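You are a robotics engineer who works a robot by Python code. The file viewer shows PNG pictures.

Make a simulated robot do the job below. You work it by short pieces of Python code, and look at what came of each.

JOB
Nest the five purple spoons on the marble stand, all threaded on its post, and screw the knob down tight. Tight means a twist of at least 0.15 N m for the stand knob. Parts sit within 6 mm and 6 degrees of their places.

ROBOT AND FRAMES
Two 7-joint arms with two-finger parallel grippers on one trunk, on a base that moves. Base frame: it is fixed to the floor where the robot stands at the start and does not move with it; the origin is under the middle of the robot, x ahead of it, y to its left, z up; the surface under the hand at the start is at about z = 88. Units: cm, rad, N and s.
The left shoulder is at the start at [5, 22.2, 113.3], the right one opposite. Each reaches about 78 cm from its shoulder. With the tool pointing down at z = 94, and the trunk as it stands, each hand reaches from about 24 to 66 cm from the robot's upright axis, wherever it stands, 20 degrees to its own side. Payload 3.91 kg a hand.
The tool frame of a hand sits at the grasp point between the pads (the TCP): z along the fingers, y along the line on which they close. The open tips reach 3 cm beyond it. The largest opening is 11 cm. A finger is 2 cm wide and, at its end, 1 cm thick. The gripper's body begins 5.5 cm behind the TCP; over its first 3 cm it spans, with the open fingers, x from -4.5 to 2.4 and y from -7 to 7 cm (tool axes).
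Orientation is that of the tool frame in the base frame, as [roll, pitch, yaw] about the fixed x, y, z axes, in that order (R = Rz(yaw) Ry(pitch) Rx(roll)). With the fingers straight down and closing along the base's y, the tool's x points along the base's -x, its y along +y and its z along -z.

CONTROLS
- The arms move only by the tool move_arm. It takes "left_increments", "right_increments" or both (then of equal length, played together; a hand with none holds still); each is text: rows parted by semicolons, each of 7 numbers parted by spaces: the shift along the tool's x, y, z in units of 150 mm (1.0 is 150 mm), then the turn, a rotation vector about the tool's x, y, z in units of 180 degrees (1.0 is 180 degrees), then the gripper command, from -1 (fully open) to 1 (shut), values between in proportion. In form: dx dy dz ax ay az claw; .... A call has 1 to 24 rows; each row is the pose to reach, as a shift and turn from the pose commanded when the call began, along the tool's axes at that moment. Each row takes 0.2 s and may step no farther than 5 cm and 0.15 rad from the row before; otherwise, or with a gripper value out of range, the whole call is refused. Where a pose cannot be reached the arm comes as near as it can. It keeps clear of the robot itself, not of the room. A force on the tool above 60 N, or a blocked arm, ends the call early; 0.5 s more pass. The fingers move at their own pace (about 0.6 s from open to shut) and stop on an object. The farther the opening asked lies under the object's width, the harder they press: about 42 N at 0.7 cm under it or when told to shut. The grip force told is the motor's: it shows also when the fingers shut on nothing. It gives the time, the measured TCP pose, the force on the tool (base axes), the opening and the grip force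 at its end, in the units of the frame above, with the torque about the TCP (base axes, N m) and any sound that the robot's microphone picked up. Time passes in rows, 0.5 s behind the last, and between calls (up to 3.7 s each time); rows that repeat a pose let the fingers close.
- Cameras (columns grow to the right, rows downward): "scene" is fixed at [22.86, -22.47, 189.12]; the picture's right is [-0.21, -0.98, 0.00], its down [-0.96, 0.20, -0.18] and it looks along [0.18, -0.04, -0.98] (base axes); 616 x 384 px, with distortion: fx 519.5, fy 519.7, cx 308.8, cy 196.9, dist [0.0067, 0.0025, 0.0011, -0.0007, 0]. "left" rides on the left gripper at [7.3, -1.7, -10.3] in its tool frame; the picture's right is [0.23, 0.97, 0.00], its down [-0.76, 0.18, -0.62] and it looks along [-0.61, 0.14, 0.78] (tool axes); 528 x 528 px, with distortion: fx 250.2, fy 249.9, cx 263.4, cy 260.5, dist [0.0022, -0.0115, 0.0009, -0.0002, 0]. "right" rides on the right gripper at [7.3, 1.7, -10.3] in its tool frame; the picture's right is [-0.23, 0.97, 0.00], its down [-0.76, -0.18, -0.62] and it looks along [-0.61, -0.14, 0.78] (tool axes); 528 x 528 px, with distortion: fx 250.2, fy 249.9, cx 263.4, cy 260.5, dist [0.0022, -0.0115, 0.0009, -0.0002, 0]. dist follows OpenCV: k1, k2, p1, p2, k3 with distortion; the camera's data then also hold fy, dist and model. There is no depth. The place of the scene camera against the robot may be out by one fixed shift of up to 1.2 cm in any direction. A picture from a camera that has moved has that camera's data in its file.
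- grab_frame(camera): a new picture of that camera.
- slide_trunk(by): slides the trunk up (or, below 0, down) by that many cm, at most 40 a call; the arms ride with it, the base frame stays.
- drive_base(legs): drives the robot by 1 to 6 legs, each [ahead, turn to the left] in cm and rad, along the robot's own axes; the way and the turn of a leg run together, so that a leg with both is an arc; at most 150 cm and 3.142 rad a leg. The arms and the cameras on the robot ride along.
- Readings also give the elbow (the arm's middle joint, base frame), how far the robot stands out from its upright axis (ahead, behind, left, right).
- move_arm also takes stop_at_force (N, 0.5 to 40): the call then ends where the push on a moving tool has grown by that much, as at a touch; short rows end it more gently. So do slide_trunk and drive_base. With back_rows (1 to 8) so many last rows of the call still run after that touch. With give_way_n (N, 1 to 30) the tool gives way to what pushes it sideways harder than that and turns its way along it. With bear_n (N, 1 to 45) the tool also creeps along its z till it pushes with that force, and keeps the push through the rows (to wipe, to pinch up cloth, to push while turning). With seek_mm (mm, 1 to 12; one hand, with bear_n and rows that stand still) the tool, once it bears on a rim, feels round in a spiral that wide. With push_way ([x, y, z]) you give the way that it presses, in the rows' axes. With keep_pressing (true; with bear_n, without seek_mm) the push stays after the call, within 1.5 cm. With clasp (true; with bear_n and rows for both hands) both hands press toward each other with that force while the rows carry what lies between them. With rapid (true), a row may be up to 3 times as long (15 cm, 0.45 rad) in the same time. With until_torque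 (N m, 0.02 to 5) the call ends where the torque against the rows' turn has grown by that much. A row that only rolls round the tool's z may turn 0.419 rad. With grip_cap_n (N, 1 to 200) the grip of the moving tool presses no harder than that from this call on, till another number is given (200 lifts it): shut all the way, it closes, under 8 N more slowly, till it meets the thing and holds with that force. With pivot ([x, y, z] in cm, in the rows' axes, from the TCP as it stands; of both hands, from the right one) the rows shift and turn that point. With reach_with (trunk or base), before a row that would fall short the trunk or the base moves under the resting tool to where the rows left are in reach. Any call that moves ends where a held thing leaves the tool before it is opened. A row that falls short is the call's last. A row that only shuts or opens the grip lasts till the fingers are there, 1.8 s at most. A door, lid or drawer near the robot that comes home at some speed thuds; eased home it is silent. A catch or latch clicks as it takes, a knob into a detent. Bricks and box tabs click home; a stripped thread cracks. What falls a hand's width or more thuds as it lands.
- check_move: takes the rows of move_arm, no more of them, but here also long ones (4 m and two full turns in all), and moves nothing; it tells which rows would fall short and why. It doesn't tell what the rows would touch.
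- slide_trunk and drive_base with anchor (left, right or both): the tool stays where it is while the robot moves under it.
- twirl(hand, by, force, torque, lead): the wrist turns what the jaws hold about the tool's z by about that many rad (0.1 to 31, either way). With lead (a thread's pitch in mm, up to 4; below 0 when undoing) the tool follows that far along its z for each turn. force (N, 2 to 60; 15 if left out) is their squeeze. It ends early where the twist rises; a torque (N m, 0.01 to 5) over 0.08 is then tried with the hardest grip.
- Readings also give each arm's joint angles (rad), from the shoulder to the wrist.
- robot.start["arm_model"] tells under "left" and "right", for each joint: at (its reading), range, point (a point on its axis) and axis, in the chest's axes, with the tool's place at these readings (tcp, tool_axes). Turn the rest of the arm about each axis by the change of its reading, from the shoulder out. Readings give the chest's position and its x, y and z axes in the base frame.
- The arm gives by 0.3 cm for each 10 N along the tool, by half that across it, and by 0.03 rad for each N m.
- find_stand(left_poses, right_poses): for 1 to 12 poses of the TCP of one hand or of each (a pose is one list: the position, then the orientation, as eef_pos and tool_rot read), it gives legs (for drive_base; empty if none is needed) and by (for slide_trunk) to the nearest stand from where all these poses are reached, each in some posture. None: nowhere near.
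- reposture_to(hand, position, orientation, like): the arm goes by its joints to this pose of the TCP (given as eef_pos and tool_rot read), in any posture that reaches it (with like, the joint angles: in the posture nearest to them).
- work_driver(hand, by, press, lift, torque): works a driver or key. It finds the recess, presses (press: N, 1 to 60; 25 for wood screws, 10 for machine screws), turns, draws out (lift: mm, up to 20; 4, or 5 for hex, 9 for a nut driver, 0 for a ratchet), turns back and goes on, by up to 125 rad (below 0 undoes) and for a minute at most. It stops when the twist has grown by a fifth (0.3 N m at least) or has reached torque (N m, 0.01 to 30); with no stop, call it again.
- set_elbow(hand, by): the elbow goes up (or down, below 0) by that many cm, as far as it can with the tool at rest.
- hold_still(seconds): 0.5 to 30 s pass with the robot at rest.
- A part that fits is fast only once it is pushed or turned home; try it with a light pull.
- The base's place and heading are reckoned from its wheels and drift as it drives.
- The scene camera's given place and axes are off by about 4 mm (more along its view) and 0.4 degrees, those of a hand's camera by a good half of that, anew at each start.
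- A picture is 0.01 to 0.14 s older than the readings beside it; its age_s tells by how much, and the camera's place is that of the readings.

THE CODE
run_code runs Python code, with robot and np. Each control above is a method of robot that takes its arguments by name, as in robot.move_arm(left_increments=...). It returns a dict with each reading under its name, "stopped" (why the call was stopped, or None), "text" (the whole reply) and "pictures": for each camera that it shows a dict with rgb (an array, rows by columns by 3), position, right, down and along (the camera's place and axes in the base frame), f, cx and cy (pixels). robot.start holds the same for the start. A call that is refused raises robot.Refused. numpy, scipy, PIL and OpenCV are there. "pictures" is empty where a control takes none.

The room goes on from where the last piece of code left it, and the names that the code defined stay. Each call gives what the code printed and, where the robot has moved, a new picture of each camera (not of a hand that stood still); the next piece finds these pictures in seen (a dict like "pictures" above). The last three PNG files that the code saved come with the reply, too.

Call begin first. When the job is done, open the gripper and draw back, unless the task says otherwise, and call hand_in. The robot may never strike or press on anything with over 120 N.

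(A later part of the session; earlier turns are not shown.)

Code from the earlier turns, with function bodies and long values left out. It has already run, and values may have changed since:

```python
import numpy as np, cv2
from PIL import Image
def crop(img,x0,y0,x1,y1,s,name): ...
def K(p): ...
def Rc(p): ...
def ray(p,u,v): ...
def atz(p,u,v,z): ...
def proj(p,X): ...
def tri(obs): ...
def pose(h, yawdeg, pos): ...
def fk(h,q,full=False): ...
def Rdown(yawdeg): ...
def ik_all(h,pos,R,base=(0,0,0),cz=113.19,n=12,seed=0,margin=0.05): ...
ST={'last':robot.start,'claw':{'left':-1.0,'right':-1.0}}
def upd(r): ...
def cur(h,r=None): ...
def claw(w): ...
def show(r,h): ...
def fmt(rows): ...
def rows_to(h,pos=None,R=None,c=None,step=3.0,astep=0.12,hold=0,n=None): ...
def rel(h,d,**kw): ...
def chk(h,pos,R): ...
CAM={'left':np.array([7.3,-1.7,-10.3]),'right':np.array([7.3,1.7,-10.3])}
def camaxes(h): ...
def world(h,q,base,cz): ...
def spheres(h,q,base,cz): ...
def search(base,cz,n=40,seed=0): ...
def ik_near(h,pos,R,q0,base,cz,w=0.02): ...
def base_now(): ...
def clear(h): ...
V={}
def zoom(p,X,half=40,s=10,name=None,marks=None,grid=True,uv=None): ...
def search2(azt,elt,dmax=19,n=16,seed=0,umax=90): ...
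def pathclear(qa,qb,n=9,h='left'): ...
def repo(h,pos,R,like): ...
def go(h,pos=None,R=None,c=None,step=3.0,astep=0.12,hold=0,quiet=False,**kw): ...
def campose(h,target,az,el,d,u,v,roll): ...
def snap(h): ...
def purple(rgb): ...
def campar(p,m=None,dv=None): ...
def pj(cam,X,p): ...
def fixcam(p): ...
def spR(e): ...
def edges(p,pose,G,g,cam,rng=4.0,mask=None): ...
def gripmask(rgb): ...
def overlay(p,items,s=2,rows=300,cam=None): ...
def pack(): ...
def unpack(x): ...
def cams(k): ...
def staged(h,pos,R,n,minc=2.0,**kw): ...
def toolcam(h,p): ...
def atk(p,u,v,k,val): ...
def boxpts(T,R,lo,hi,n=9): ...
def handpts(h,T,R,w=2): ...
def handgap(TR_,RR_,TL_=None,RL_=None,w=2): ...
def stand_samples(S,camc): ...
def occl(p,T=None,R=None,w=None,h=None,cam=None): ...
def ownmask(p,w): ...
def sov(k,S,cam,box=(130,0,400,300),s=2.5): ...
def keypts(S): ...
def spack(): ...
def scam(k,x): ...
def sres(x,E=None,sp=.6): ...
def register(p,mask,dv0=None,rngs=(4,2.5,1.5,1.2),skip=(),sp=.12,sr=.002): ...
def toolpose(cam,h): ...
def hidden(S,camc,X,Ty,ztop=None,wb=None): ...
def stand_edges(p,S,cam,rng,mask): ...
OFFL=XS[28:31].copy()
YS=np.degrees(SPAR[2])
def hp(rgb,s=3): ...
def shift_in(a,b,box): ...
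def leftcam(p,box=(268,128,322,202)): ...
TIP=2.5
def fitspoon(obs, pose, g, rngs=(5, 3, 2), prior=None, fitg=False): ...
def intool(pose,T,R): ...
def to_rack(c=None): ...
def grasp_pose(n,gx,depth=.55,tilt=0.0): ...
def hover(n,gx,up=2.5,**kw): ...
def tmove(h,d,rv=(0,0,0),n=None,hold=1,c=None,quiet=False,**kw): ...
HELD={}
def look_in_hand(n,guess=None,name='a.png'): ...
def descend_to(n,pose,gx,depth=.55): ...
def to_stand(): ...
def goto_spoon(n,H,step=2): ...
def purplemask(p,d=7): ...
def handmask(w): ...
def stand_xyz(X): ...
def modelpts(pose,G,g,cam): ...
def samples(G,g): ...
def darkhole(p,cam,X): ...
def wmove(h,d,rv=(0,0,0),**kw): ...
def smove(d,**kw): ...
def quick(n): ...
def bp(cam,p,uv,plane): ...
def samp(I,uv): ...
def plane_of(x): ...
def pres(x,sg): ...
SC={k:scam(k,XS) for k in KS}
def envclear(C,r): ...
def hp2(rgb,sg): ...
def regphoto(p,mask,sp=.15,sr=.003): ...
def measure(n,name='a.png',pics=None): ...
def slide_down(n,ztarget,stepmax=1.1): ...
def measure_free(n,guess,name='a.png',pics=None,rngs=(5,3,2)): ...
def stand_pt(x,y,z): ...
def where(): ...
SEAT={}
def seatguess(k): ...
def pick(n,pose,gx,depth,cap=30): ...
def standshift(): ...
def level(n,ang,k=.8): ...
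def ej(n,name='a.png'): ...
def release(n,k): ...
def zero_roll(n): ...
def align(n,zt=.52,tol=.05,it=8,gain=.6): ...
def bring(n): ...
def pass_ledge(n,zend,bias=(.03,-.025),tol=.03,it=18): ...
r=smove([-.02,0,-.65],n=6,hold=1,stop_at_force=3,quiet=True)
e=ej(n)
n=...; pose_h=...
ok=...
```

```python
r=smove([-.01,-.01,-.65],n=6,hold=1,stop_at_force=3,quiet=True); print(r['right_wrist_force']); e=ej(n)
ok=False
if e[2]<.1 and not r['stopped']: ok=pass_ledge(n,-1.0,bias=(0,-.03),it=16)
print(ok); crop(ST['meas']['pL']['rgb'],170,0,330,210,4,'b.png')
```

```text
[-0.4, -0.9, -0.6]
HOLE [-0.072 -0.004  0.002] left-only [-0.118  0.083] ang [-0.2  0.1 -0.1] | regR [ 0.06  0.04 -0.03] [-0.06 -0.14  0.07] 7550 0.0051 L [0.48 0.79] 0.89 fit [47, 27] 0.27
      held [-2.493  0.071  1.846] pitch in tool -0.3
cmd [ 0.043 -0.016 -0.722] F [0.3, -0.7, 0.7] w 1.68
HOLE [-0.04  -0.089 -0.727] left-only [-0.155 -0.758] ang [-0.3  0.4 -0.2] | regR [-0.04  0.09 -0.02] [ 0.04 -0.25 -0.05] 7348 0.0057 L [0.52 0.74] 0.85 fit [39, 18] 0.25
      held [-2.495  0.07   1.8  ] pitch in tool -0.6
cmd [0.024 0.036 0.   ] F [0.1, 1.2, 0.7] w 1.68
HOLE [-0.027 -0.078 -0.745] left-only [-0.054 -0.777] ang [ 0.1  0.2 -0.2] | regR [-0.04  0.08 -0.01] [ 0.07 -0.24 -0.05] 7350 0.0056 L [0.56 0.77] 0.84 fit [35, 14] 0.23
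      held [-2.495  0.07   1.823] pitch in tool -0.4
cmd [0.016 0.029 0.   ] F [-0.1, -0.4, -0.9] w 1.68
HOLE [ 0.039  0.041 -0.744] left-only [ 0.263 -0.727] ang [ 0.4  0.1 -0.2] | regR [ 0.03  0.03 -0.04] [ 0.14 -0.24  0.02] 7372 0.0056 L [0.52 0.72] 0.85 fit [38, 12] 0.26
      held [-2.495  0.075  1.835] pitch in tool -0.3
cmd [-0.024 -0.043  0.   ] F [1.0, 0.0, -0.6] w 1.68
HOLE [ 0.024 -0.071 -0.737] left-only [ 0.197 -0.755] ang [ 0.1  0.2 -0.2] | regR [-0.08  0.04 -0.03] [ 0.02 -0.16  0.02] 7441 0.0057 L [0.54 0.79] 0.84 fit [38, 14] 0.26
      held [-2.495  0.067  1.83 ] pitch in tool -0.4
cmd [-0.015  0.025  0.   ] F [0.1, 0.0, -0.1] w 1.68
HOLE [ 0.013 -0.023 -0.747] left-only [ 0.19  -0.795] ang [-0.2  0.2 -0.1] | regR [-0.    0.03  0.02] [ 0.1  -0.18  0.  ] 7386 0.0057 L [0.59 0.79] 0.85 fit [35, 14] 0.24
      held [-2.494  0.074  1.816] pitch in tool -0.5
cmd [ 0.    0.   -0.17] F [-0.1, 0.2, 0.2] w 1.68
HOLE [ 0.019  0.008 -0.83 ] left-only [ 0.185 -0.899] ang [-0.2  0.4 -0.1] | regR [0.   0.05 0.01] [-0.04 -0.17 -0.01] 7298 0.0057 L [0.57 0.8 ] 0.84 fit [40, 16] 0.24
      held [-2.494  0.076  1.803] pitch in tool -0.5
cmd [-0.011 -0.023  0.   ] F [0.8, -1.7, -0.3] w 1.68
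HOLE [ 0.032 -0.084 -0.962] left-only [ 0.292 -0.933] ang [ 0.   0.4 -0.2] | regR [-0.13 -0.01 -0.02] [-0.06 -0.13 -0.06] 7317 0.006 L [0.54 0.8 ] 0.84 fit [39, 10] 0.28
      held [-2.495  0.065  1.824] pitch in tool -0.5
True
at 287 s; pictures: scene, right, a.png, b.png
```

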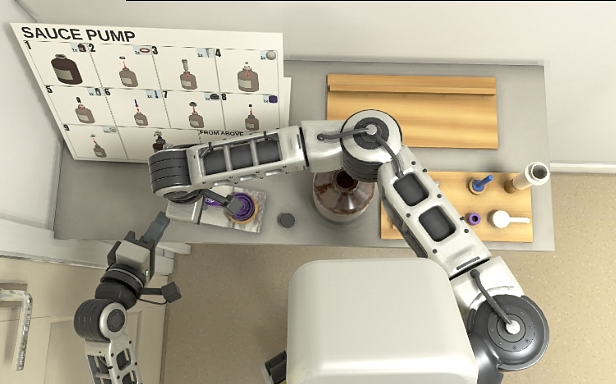

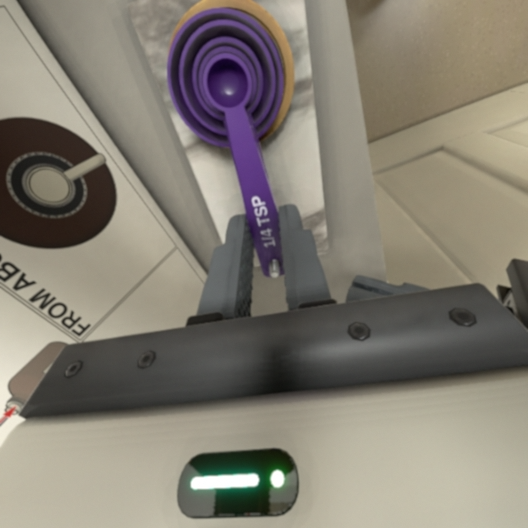

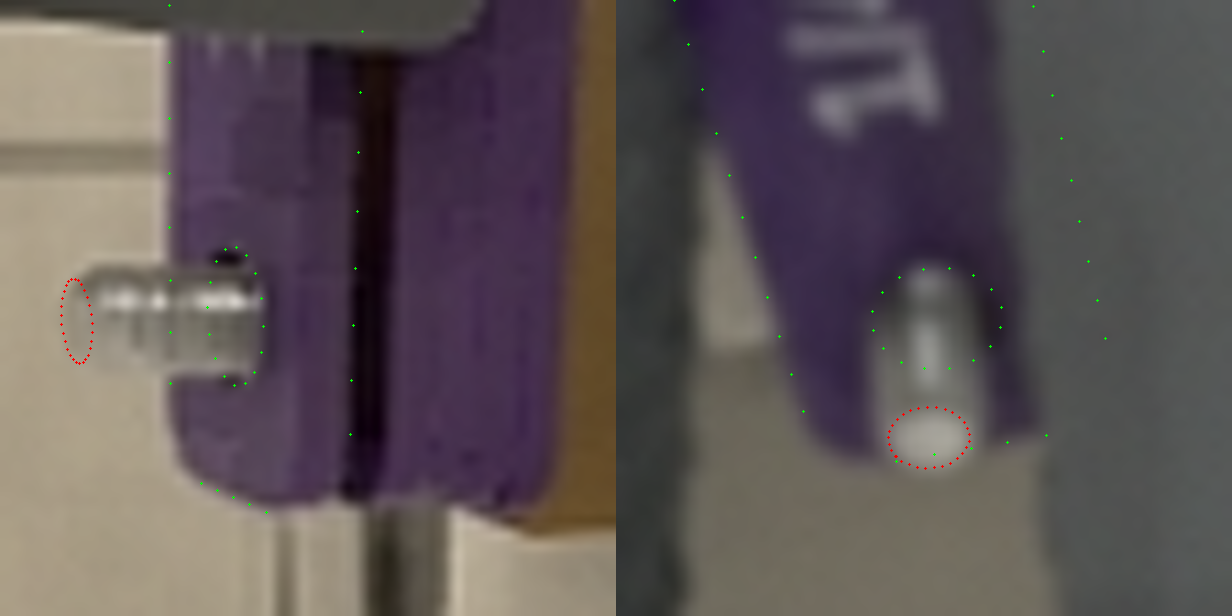

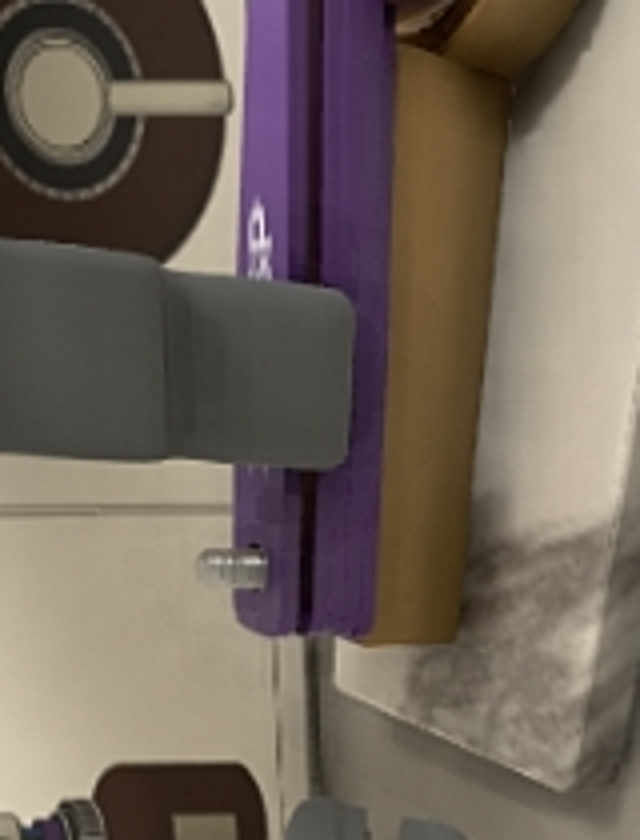

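```python
r=smove([0,.015,-.1],n=1,hold=1,stop_at_force=3,quiet=True); print(r['right_wrist_force']); e=ej(n)
release(n,5); standshift()
```

```text
[-0.3, -0.2, 1.8]
HOLE [ 0.025 -0.075 -0.99 ] left-only [ 0.235 -1.042] ang [-0.7  0.2 -0.2] | regR [-0.13 -0.01 -0.01] [-0.02 -0.12 -0.04] 7275 0.006 L [0.61 0.88] 0.84 fit [38, 14] 0.24
      held [-2.495  0.059  1.831] pitch in tool -0.4
hole [ 0.016 -0.018 -1.234] bowl [ 9.512 -0.027 -0.983] ang [-1.2 -1.5 -0.1] [46, 19] 0.35 regR [-0.08  0.09  0.07] 0.0029 L [0.32 0.62] 0.94
stand px shift [0.36 0.61] sheet [0.23 0.36]
at 290 s; pictures: scene, right, a.png, b.png
```

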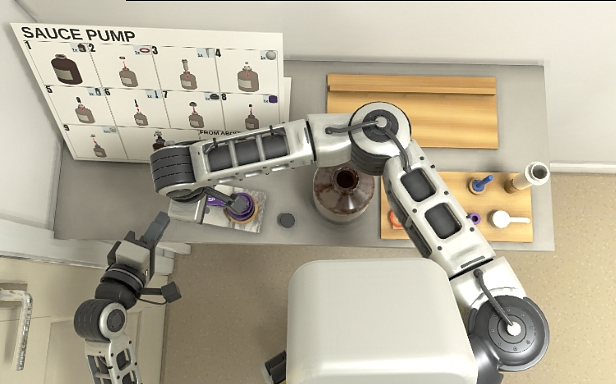

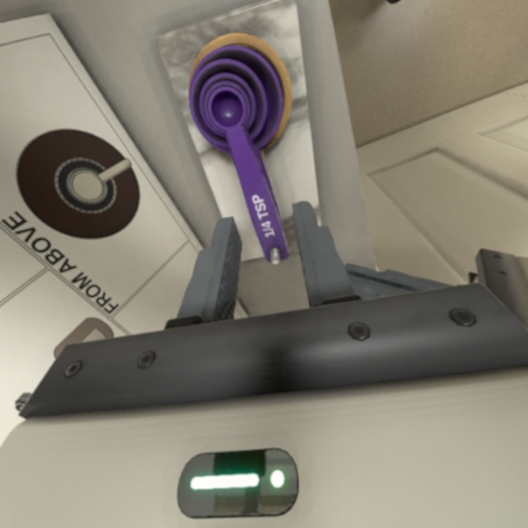

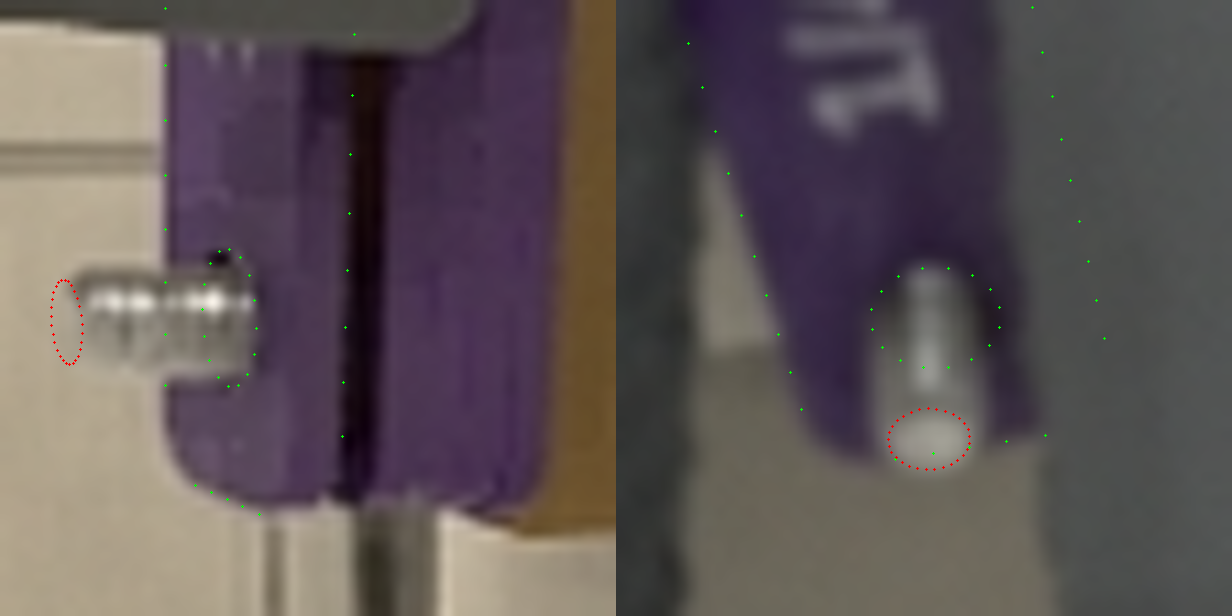

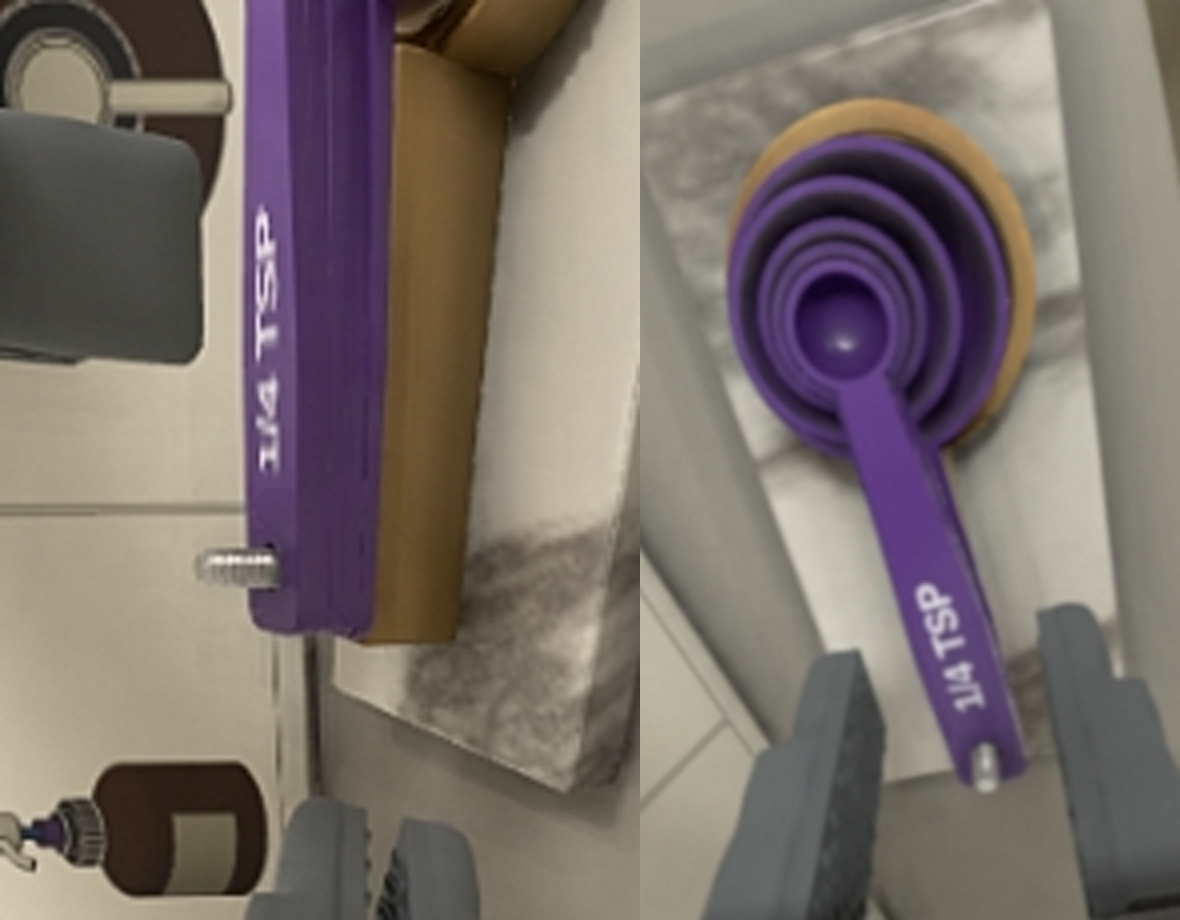

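```python
r=go('right',stand_pt(5.1,0,TIP-.3),Rdown(YS),c=claw(3.8),step=1,hold=2,quiet=True); tip=where()
r=smove([.6*(5.1-tip[0]),-.6*tip[1],-2.9-tip[2]],n=10,hold=1,stop_at_force=3); tip=where(); print(clear('right'))
for k in range(5):
    if abs(tip[1])<.05 or r['stopped']: break
    r=smove([0,-.6*tip[1],0],n=1,quiet=True); tip=where()
crop(snap('left')['rgb'],170,0,330,210,4,'a.png')
```

```text
tip in stand [ 5.027  0.046 -0.299] dv [-0.04  0.1  -0.03] 0.0038
right pos [43.17, -8.73, 94.35] rot [3.139, 0.0, -1.983] F [-0.4, 0.0, 0.2] T [0.01, -0.03, 0.02] w 3.78 gf 0.1 
   q [1.368, 0.169, -1.576, 1.419, 1.381, -1.503, 0.419] elb [41.44, -37.4, 115.71] chest z 121.67 stopped None
tip in stand [ 4.943  0.028 -3.035] dv [ 0.11  0.6  -0.03] 0.0067
{'wall': 24.9, 'back': 19.4, 'sheet': 6.4, 'tab': 1.3, 'bot': 5.7, 'hd': 23.5}
at 293 s; pictures: scene, right, a.png
```

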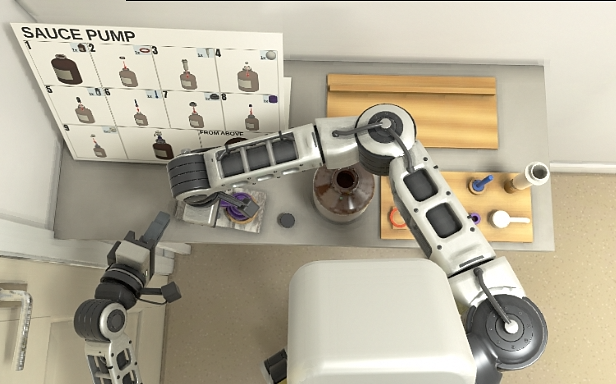

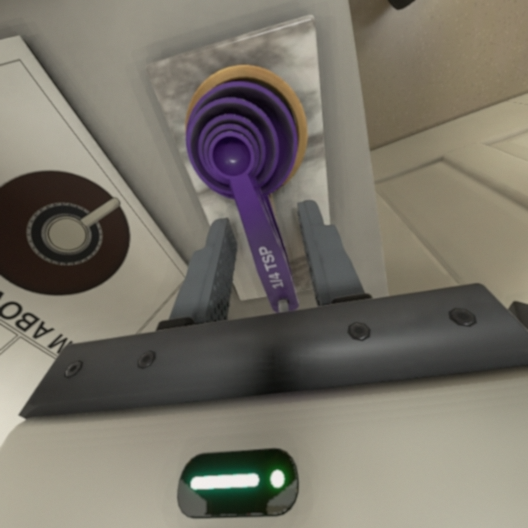

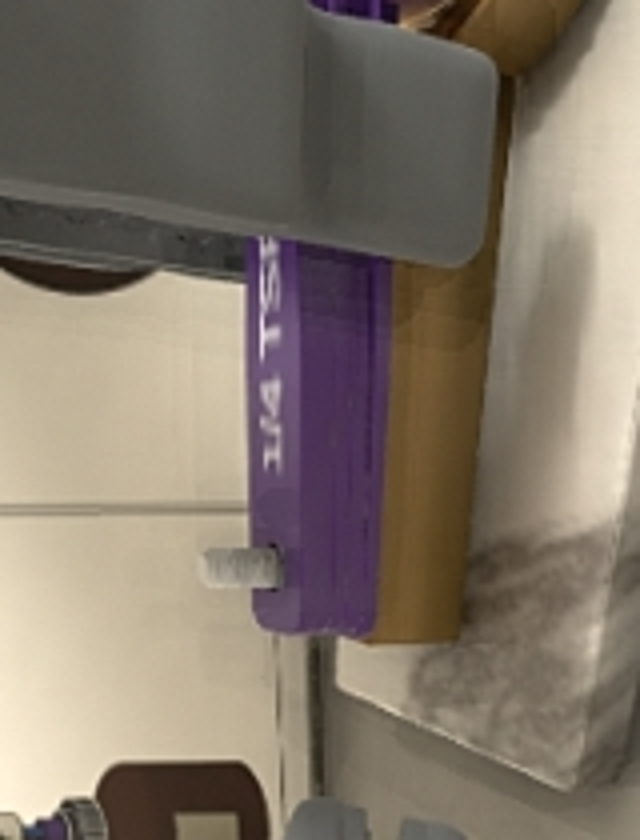

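```python
r=tmove('right',[0,0,0],c=claw(2.8),hold=1,quiet=True,grip_cap_n=6)
r=tmove('right',[0,0,0],c=claw(2.3),hold=1,quiet=True)
r=tmove('right',[0,0,0],c=1.0,hold=4); crop(snap('right')['rgb'],150,40,350,320,3,'a.png')
r=tmove('right',[0,0,0],c=claw(3.0),hold=3,quiet=True)
r=smove([0,0,2.5],n=4,quiet=True)
r=go('right',stand_pt(3.5,0,TIP+1),Rdown(YS),c=claw(3.2),hold=1,quiet=True); SEAT[n]=measure_free(n,seatguess(5),'b.png',rngs=(2.5,2,1.5)); standshift()
```

```text
right pos [43.18, -8.72, 94.34] rot [3.141, 0.0, -1.983] F [0.2, -0.3, -0.1] T [-0.01, 0.01, -0.01] w 1.64 gf 6.7 
   q [1.368, 0.169, -1.576, 1.417, 1.381, -1.503, 0.419] elb [41.44, -37.4, 115.71] chest z 121.67 stopped None
hole [ 0.047 -0.006 -1.223] bowl [ 9.546  0.028 -1.185] ang [-0.9 -0.2  0.2] [66, 23] 0.2 regR [-0.01  0.12  0.01] 0.003 L [0.42 0.65] 0.93
stand px shift [0.43 0.64] sheet [0.31 0.34]
at 300 s; pictures: scene, right, a.png, b.png
```

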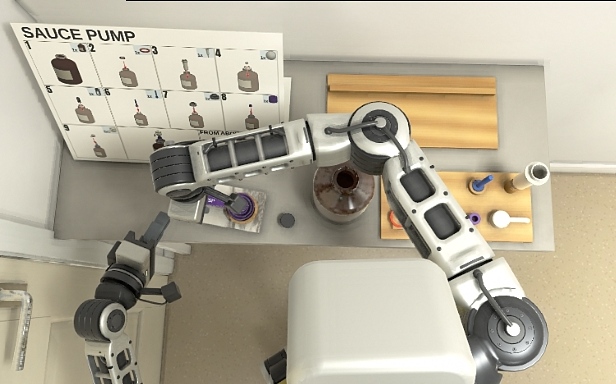

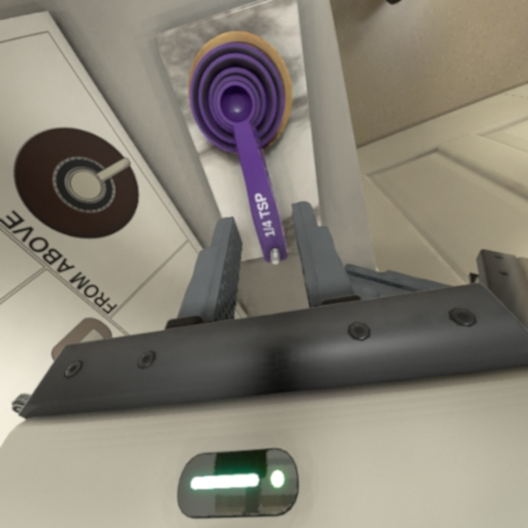

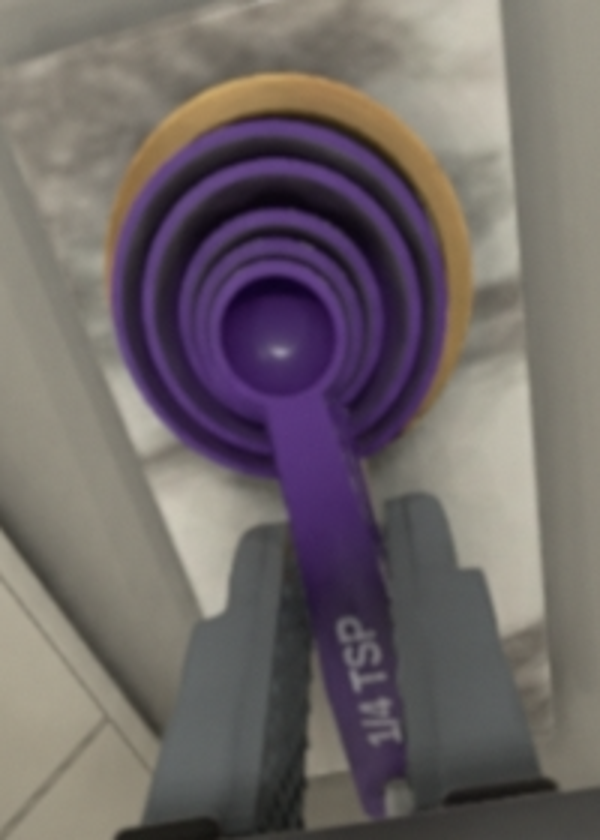

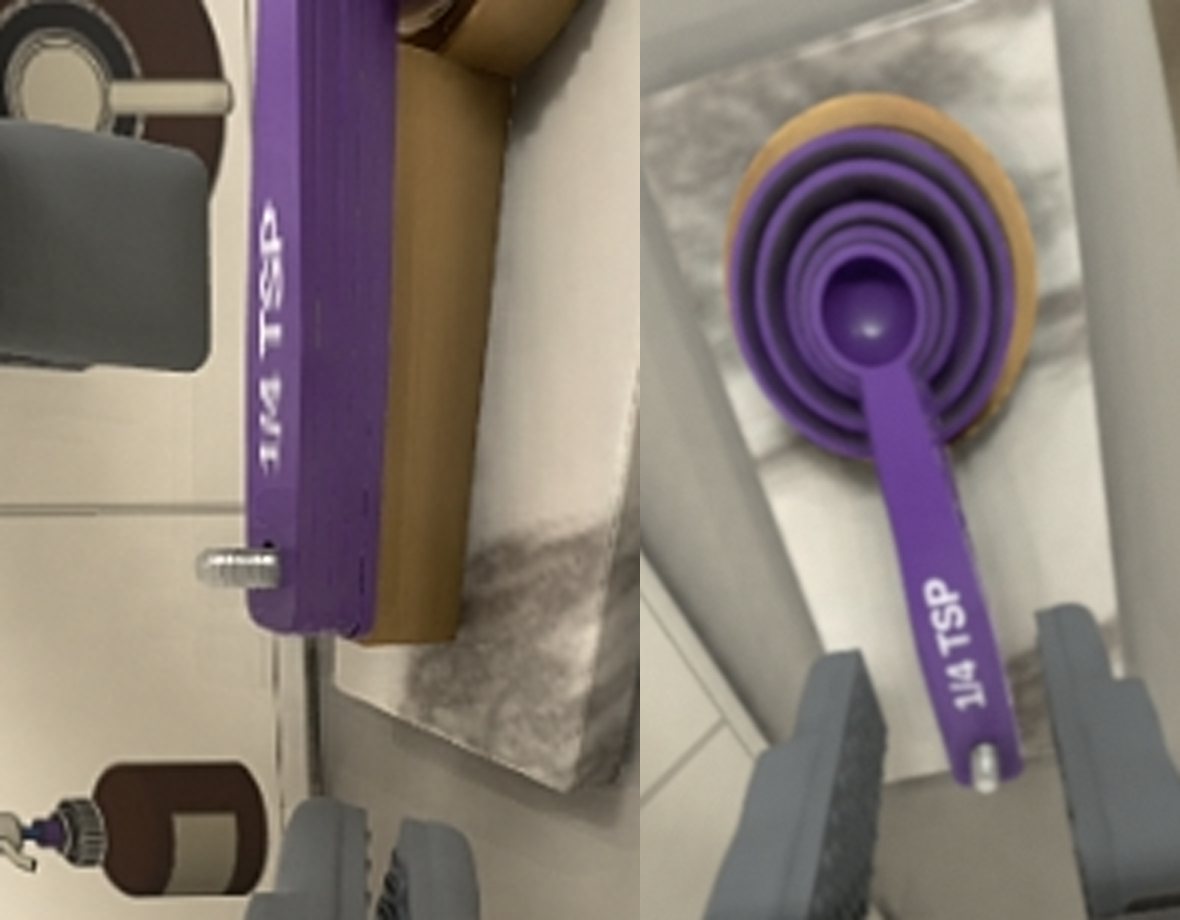

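```python
r=go('right',[43.5,-8,104],quiet=True)
ok=staged('right',[39,-16,106],Rdown(215),2,c=claw(6)); V['K_a']=snap('right')
ok=ok and staged('right',[36,-18,106],Rdown(130),2); V['K_b']=snap('right')
def C_(k):
    if k in SC: c,R=SC[k]
    else: c,R=campar(V[k],dv=np.r_[OFFL,0,0,0] if k[0]=='L' else None)
    q=dict(V[k]); q['position']=c;q['right'],q['down'],q['along']=R.T; return q
V['L_m']['hand']='left'
ims=[zoom(C_(k),[37.3,-21.2,89.5],30,7) for k in ('K_a','K_b','L_m','L_a','R_i','R_j')]
Image.fromarray(np.vstack([np.hstack(ims[:3]),np.hstack(ims[3:])])).save('a.png')
Image.fromarray(np.hstack([V['K_a']['rgb'],V['K_b']['rgb']])).save('b.png')
```

```text
1 [41.24, -12.06, 104.89] elb [42.85, -41.04, 120.46] q [ 1.52  0.29 -1.43  1.67  1.52 -1.69  0.81] bot 10.7 cz 121.69
2 [39.0, -16.06, 106.1] elb [42.9, -44.46, 120.35] q [ 1.52  0.41 -1.4   1.86  1.57 -1.73  1.16] bot 9.1 cz 121.69
1 [37.57, -17.07, 106.09] elb [42.96, -45.05, 120.5] q [ 1.52  0.44 -1.4   1.94  1.58 -1.73  1.96] bot 8.2 cz 121.7
2 [36.1, -17.91, 106.03] elb [42.44, -45.78, 120.81] q [ 1.51  0.46 -1.4   2.02  1.58 -1.72  2.75] bot 7.8 cz 122.05
zoom None x0,y0,s 191 88 7
zoom None x0,y0,s 235 159 7
zoom None x0,y0,s 339 173 7
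zoom None x0,y0,s 47 -23 7
zoom None x0,y0,s 315 1 7
zoom None x0,y0,s 187 -71 7
at 307 s; pictures: scene, right, a.png, b.png
```

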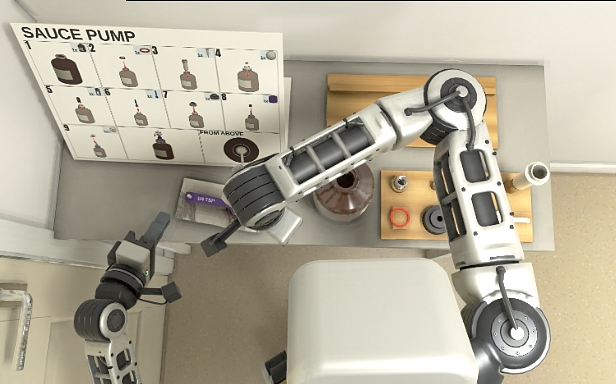

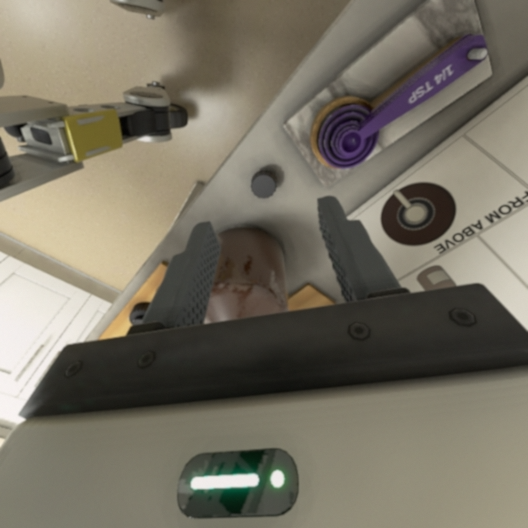

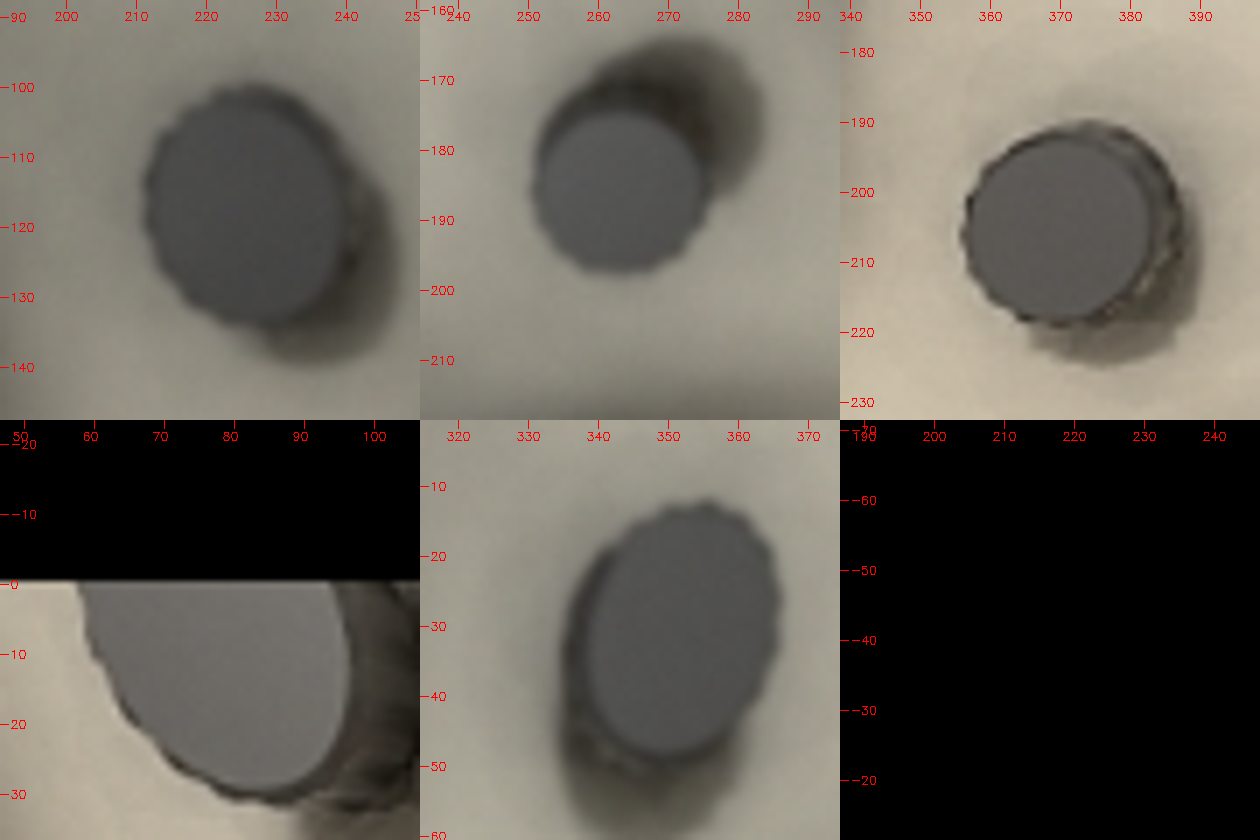

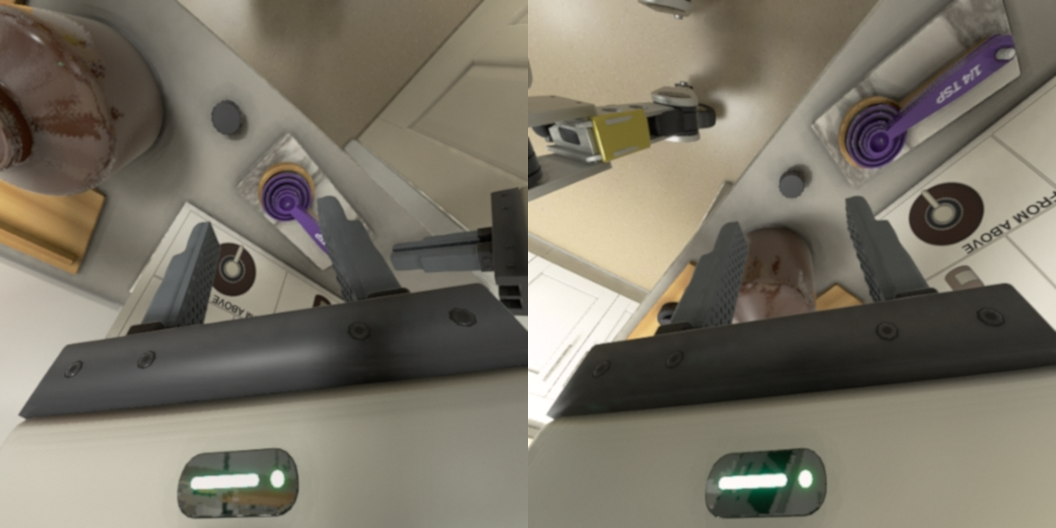

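```python
KT,rs=tri([(C_('K_a'),225,117.5),(C_('K_b'),263,186),(C_('L_m'),369.5,205.5),(C_('R_i'),351.5,30)]); print(KT,rs)
print('knob dia',np.linalg.norm(atz(C_('K_b'),250.8,186,KT[2])-atz(C_('K_b'),275.6,186,KT[2])),np.linalg.norm(atz(C_('L_m'),369,192,KT[2])-atz(C_('L_m'),370,219,KT[2])))
print('neck',atz(C_('L_m'),199,153,103),atz(C_('L_m'),199,153,104),atz(C_('L_m'),199,153,105))
def rings(k,c,prof,s=2):
    p=C_(k); im=cv2.resize(p['rgb'][:340],None,fx=s,fy=s,interpolation=cv2.INTER_CUBIC); a=np.linspace(0,6.28,60)
    for r_,z in prof:
        for u,v in proj(p,np.c_[c[0]+r_*np.cos(a),c[1]+r_*np.sin(a),z+0*a]):
            if abs(u)<1500 and abs(v)<1500: cv2.circle(im,(int((u+.5)*s),int((v+.5)*s)),1,(0,255,0),-1)
    return im
prof=[(5.4,88.3),(5.4,98),(2.0,102),(2.1,104)]; bc=(40.3,-32.2)
Image.fromarray(np.vstack([np.hstack([rings('K_a',bc,prof)[:,:600],rings('L_m',bc,prof)[:,250:850]]),np.hstack([rings('K_b',bc,prof)[:,200:800],rings('R_i',bc,prof)[:,200:800]])])).save('a.png')
```

```text
[ 37.051 -20.833  90.216] [0.058, 0.174, 0.208, 0.036]
knob dia 2.6554069310834594 2.712403171047858
neck [ 39.549 -31.87  103.   ] [ 38.755 -30.875 104.   ] [ 37.96 -29.88 105.  ]
at 307 s; pictures: a.png
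```

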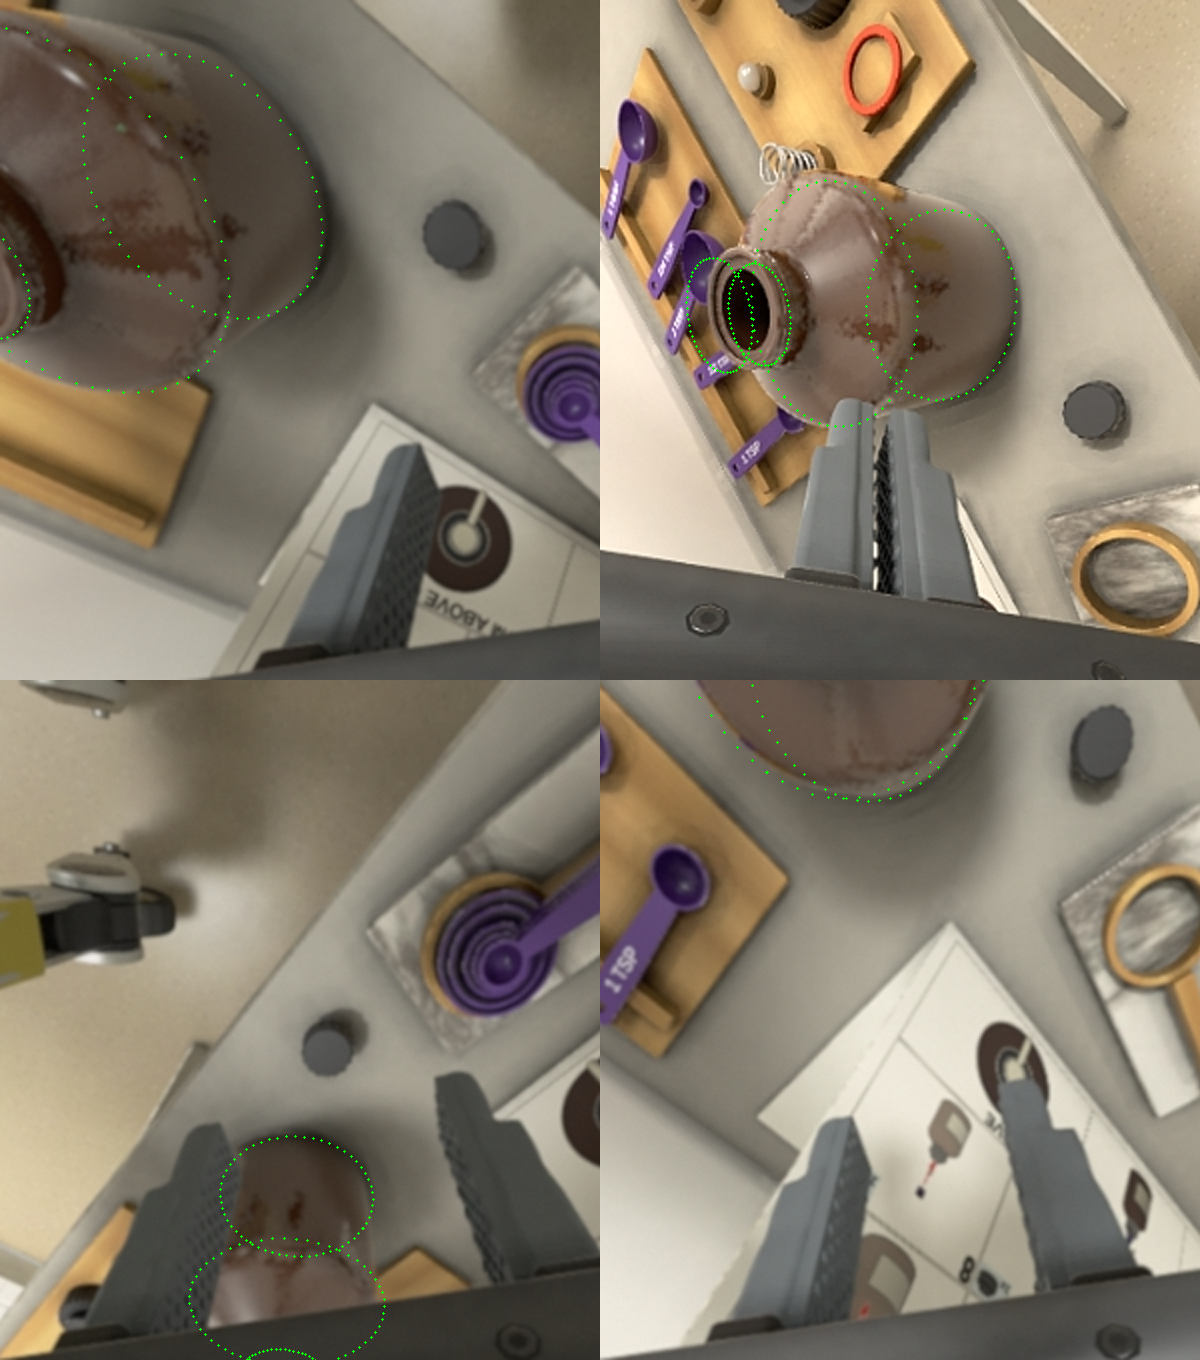

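```python
def botgap(T,R):
    X=np.vstack([boxpts(T,R,[-4.5,-5.8,-13],[2.5,5.8,-5.5],14),boxpts(T,R,[-5,-5,-24],[5,5,-13],8),boxpts(T,R,CAM['right']-[1.5,1.8,3],CAM['right']+[2.8,2,1.1],5)])
    rr=np.linalg.norm(X[:,:2]-[40.0,-32.2],axis=1); zz=np.linspace(88,103.2,60); pr=np.interp(zz,[88,98,101.3,103.2],[5.6,5.6,2.2,2.2])
    return np.min(np.hypot(np.maximum(rr[:,None]-pr,0),X[:,2:3]-zz))
for y in (248,252,256,260,264): print(y,[round(botgap(np.r_[KT[:2],z],Rdown(y)),1) for z in (91.25,94,97)])
ok=staged('right',[37.05,-20.3,106],Rdown(200),1,c=claw(4.4)) and staged('right',[37.05,-20.6,105],Rdown(257),1)
r=upd(robot.set_elbow(hand='right',by=5)); show(r,'right')
r=go('right',[37.05,-20.83,96],Rdown(257),step=1.5,hold=1,stop_at_force=6); print(clear('right')); V['K_c']=snap('right')
_=zoom(C_('K_c'),KT,45,9,'a.png')
```

```text
248 [np.float64(1.4), np.float64(2.1), np.float64(4.2)]
252 [np.float64(1.8), np.float64(2.4), np.float64(4.5)]
256 [np.float64(1.7), np.float64(2.7), np.float64(4.5)]
260 [np.float64(1.2), np.float64(2.6), np.float64(4.0)]
264 [np.float64(0.7), np.float64(1.9), np.float64(3.6)]
1 [37.04, -20.29, 105.92] elb [42.6, -48.35, 120.88] q [ 1.52  0.55 -1.4   2.06  1.6  -1.72  1.49] bot 5.3 cz 121.8
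1 [36.9, -20.62, 104.99] elb [42.33, -48.37, 119.78] q [ 1.48  0.55 -1.4   2.06  1.57 -1.72  0.48] bot 5.0 cz 121.8
right pos [36.9, -20.64, 105.0] rot [3.137, -0.004, -1.797] F [-0.2, -0.7, -0.6] T [-0.03, 0.04, 0.01] w 4.47 gf 0.0 
   q [1.686, 0.565, -1.609, 2.066, 1.672, -1.55, 0.475] elb [42.04, -48.99, 124.38] chest z 121.78 stopped None
right pos [37.03, -20.72, 95.86] rot [-3.139, 0.002, -1.795] F [0.0, 0.3, -0.7] T [0.01, 0.01, 0.04] w 4.47 gf 0.0 
   q [1.532, 0.555, -1.77, 2.049, 1.438, -1.393, 0.485] elb [42.41, -48.64, 120.26] chest z 121.79 stopped None
{'wall': 38.2, 'back': 16.0, 'sheet': 9.6, 'tab': 3.0, 'bot': 1.9, 'hd': 35.1}
zoom a.png x0,y0,s 218 157 9
at 317 s; pictures: scene, right, a.png
```

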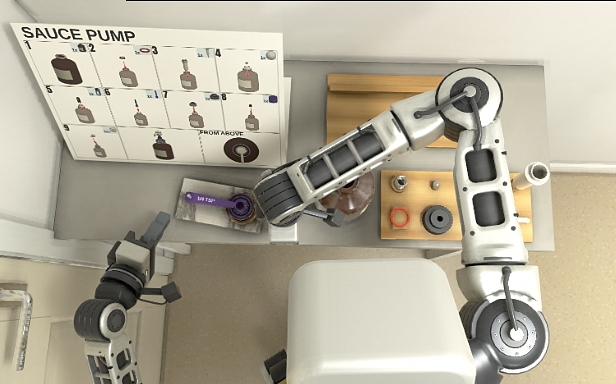

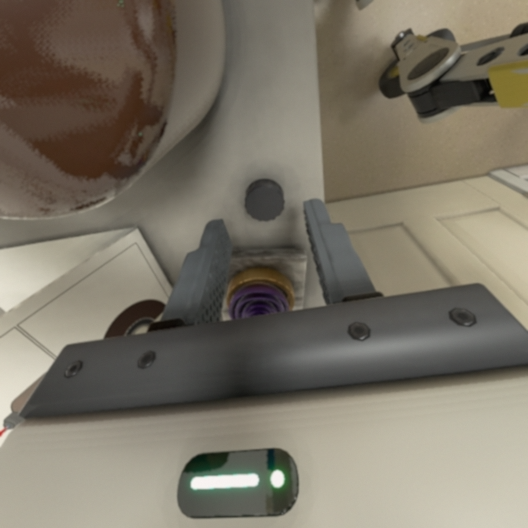

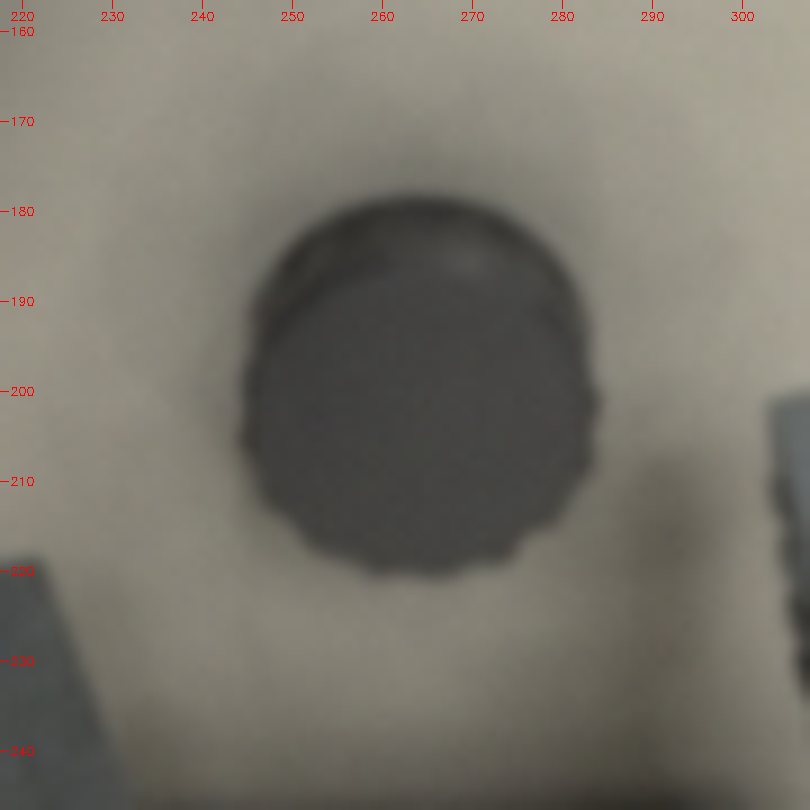

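```python
KT2,rs=tri([(C_('K_a'),225,117.5),(C_('K_b'),263,186),(C_('R_i'),351.5,30),(C_('K_c'),264.3,202.8)]); print(KT2,rs)
pK=C_('K_c'); c=atz(pK,264.3,202.8,KT2[2]); print('centre here',c,'r',np.linalg.norm(atz(pK,244.5,203,KT2[2])-atz(pK,284,203,KT2[2]))/2,np.linalg.norm(atz(pK,264.5,220.8,KT2[2])-c))
for z in (88.0,88.3,88.6,88.9): print(z,'radius at bottom edge',np.linalg.norm((atz(pK,264,178.2,z)-c)[:2]))
r=go('right',[c[0],c[1],93.3],Rdown(254.5),step=.7,hold=1,stop_at_force=5); print(clear('right'),botgap(*cur('right'))); V['K_d']=snap('right')
_=zoom(C_('K_d'),c,45,9,'a.png')
```

```text
[ 37.002 -20.792  90.16 ] [0.016, 0.106, 0.082, 0.088]
centre here [ 37.051 -20.708  90.16 ] r 1.3573519308479147 1.4036525498603343
88.0 radius at bottom edge 0.9210033985403345
88.3 radius at bottom edge 1.0310552185227524
88.6 radius at bottom edge 1.1411149473450812
88.9 radius at bottom edge 1.251180497912653
right pos [36.98, -20.85, 93.43] rot [-3.139, -0.003, -1.841] F [-0.3, 0.0, -0.1] T [-0.03, 0.04, -0.03] w 4.47 gf 0.1 
   q [1.482, 0.543, -1.799, 2.021, 1.377, -1.361, 0.531] elb [42.32, -47.99, 118.95] chest z 121.79 stopped None
{'wall': 38.0, 'back': 16.1, 'sheet': 8.3, 'tab': 0.6, 'bot': 0.5, 'hd': 34.8} 2.285866559432573
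zoom a.png x0,y0,s 221 175 9
at 318 s; pictures: scene, right, a.png
```

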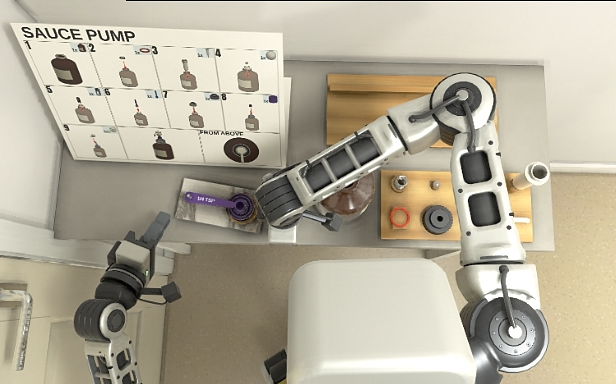

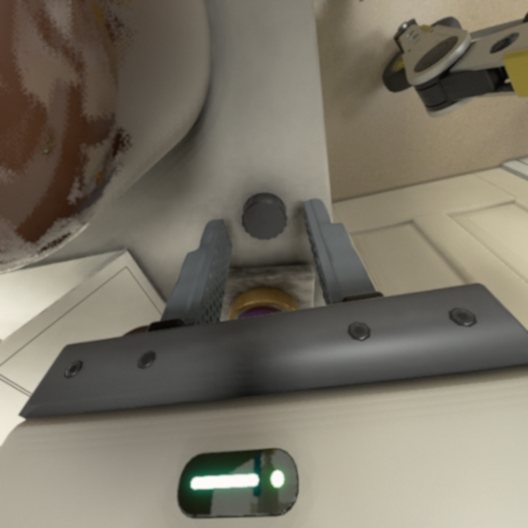

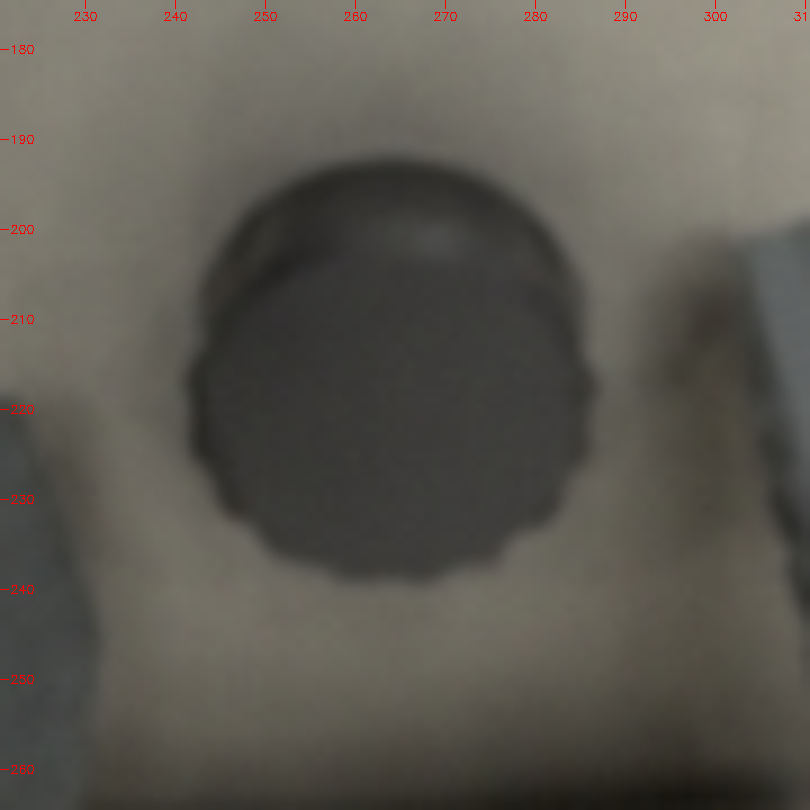

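```python
pK=C_('K_d'); c=atz(pK,264.3,220,90.16); T,R=cur('right'); t=R.T@(c-T); print('knob top in tool',t)
r=tmove('right',[.8*t[0],.7*(t[1]-.05),t[2]-(TIP-1.2)],n=10,stop_at_force=4); print(botgap(*cur('right')))
V['K_e']=snap('right'); _=zoom(C_('K_e'),c,45,9,'a.png',marks=[(cur('right')[0]+np.array([[1.35*np.cos(a),.05+1.35*np.sin(a),TIP-1.2] for a in np.linspace(0,6.28,40)])@cur('right')[1].T,(0,255,0))])
```

```text
knob top in tool [-0.133 -0.138  3.27 ]
right pos [37.18, -20.68, 91.52] rot [-3.139, -0.003, -1.841] F [0.4, 0.7, -0.7] T [0.0, -0.01, 0.01] w 4.47 gf 0.1 
   q [1.443, 0.536, -1.822, 1.99, 1.335, -1.332, 0.518] elb [42.06, -48.08, 117.82] chest z 121.79 stopped None
2.061517610530382
zoom a.png x0,y0,s 222 191 9
at 321 s; pictures: scene, right, a.png
```

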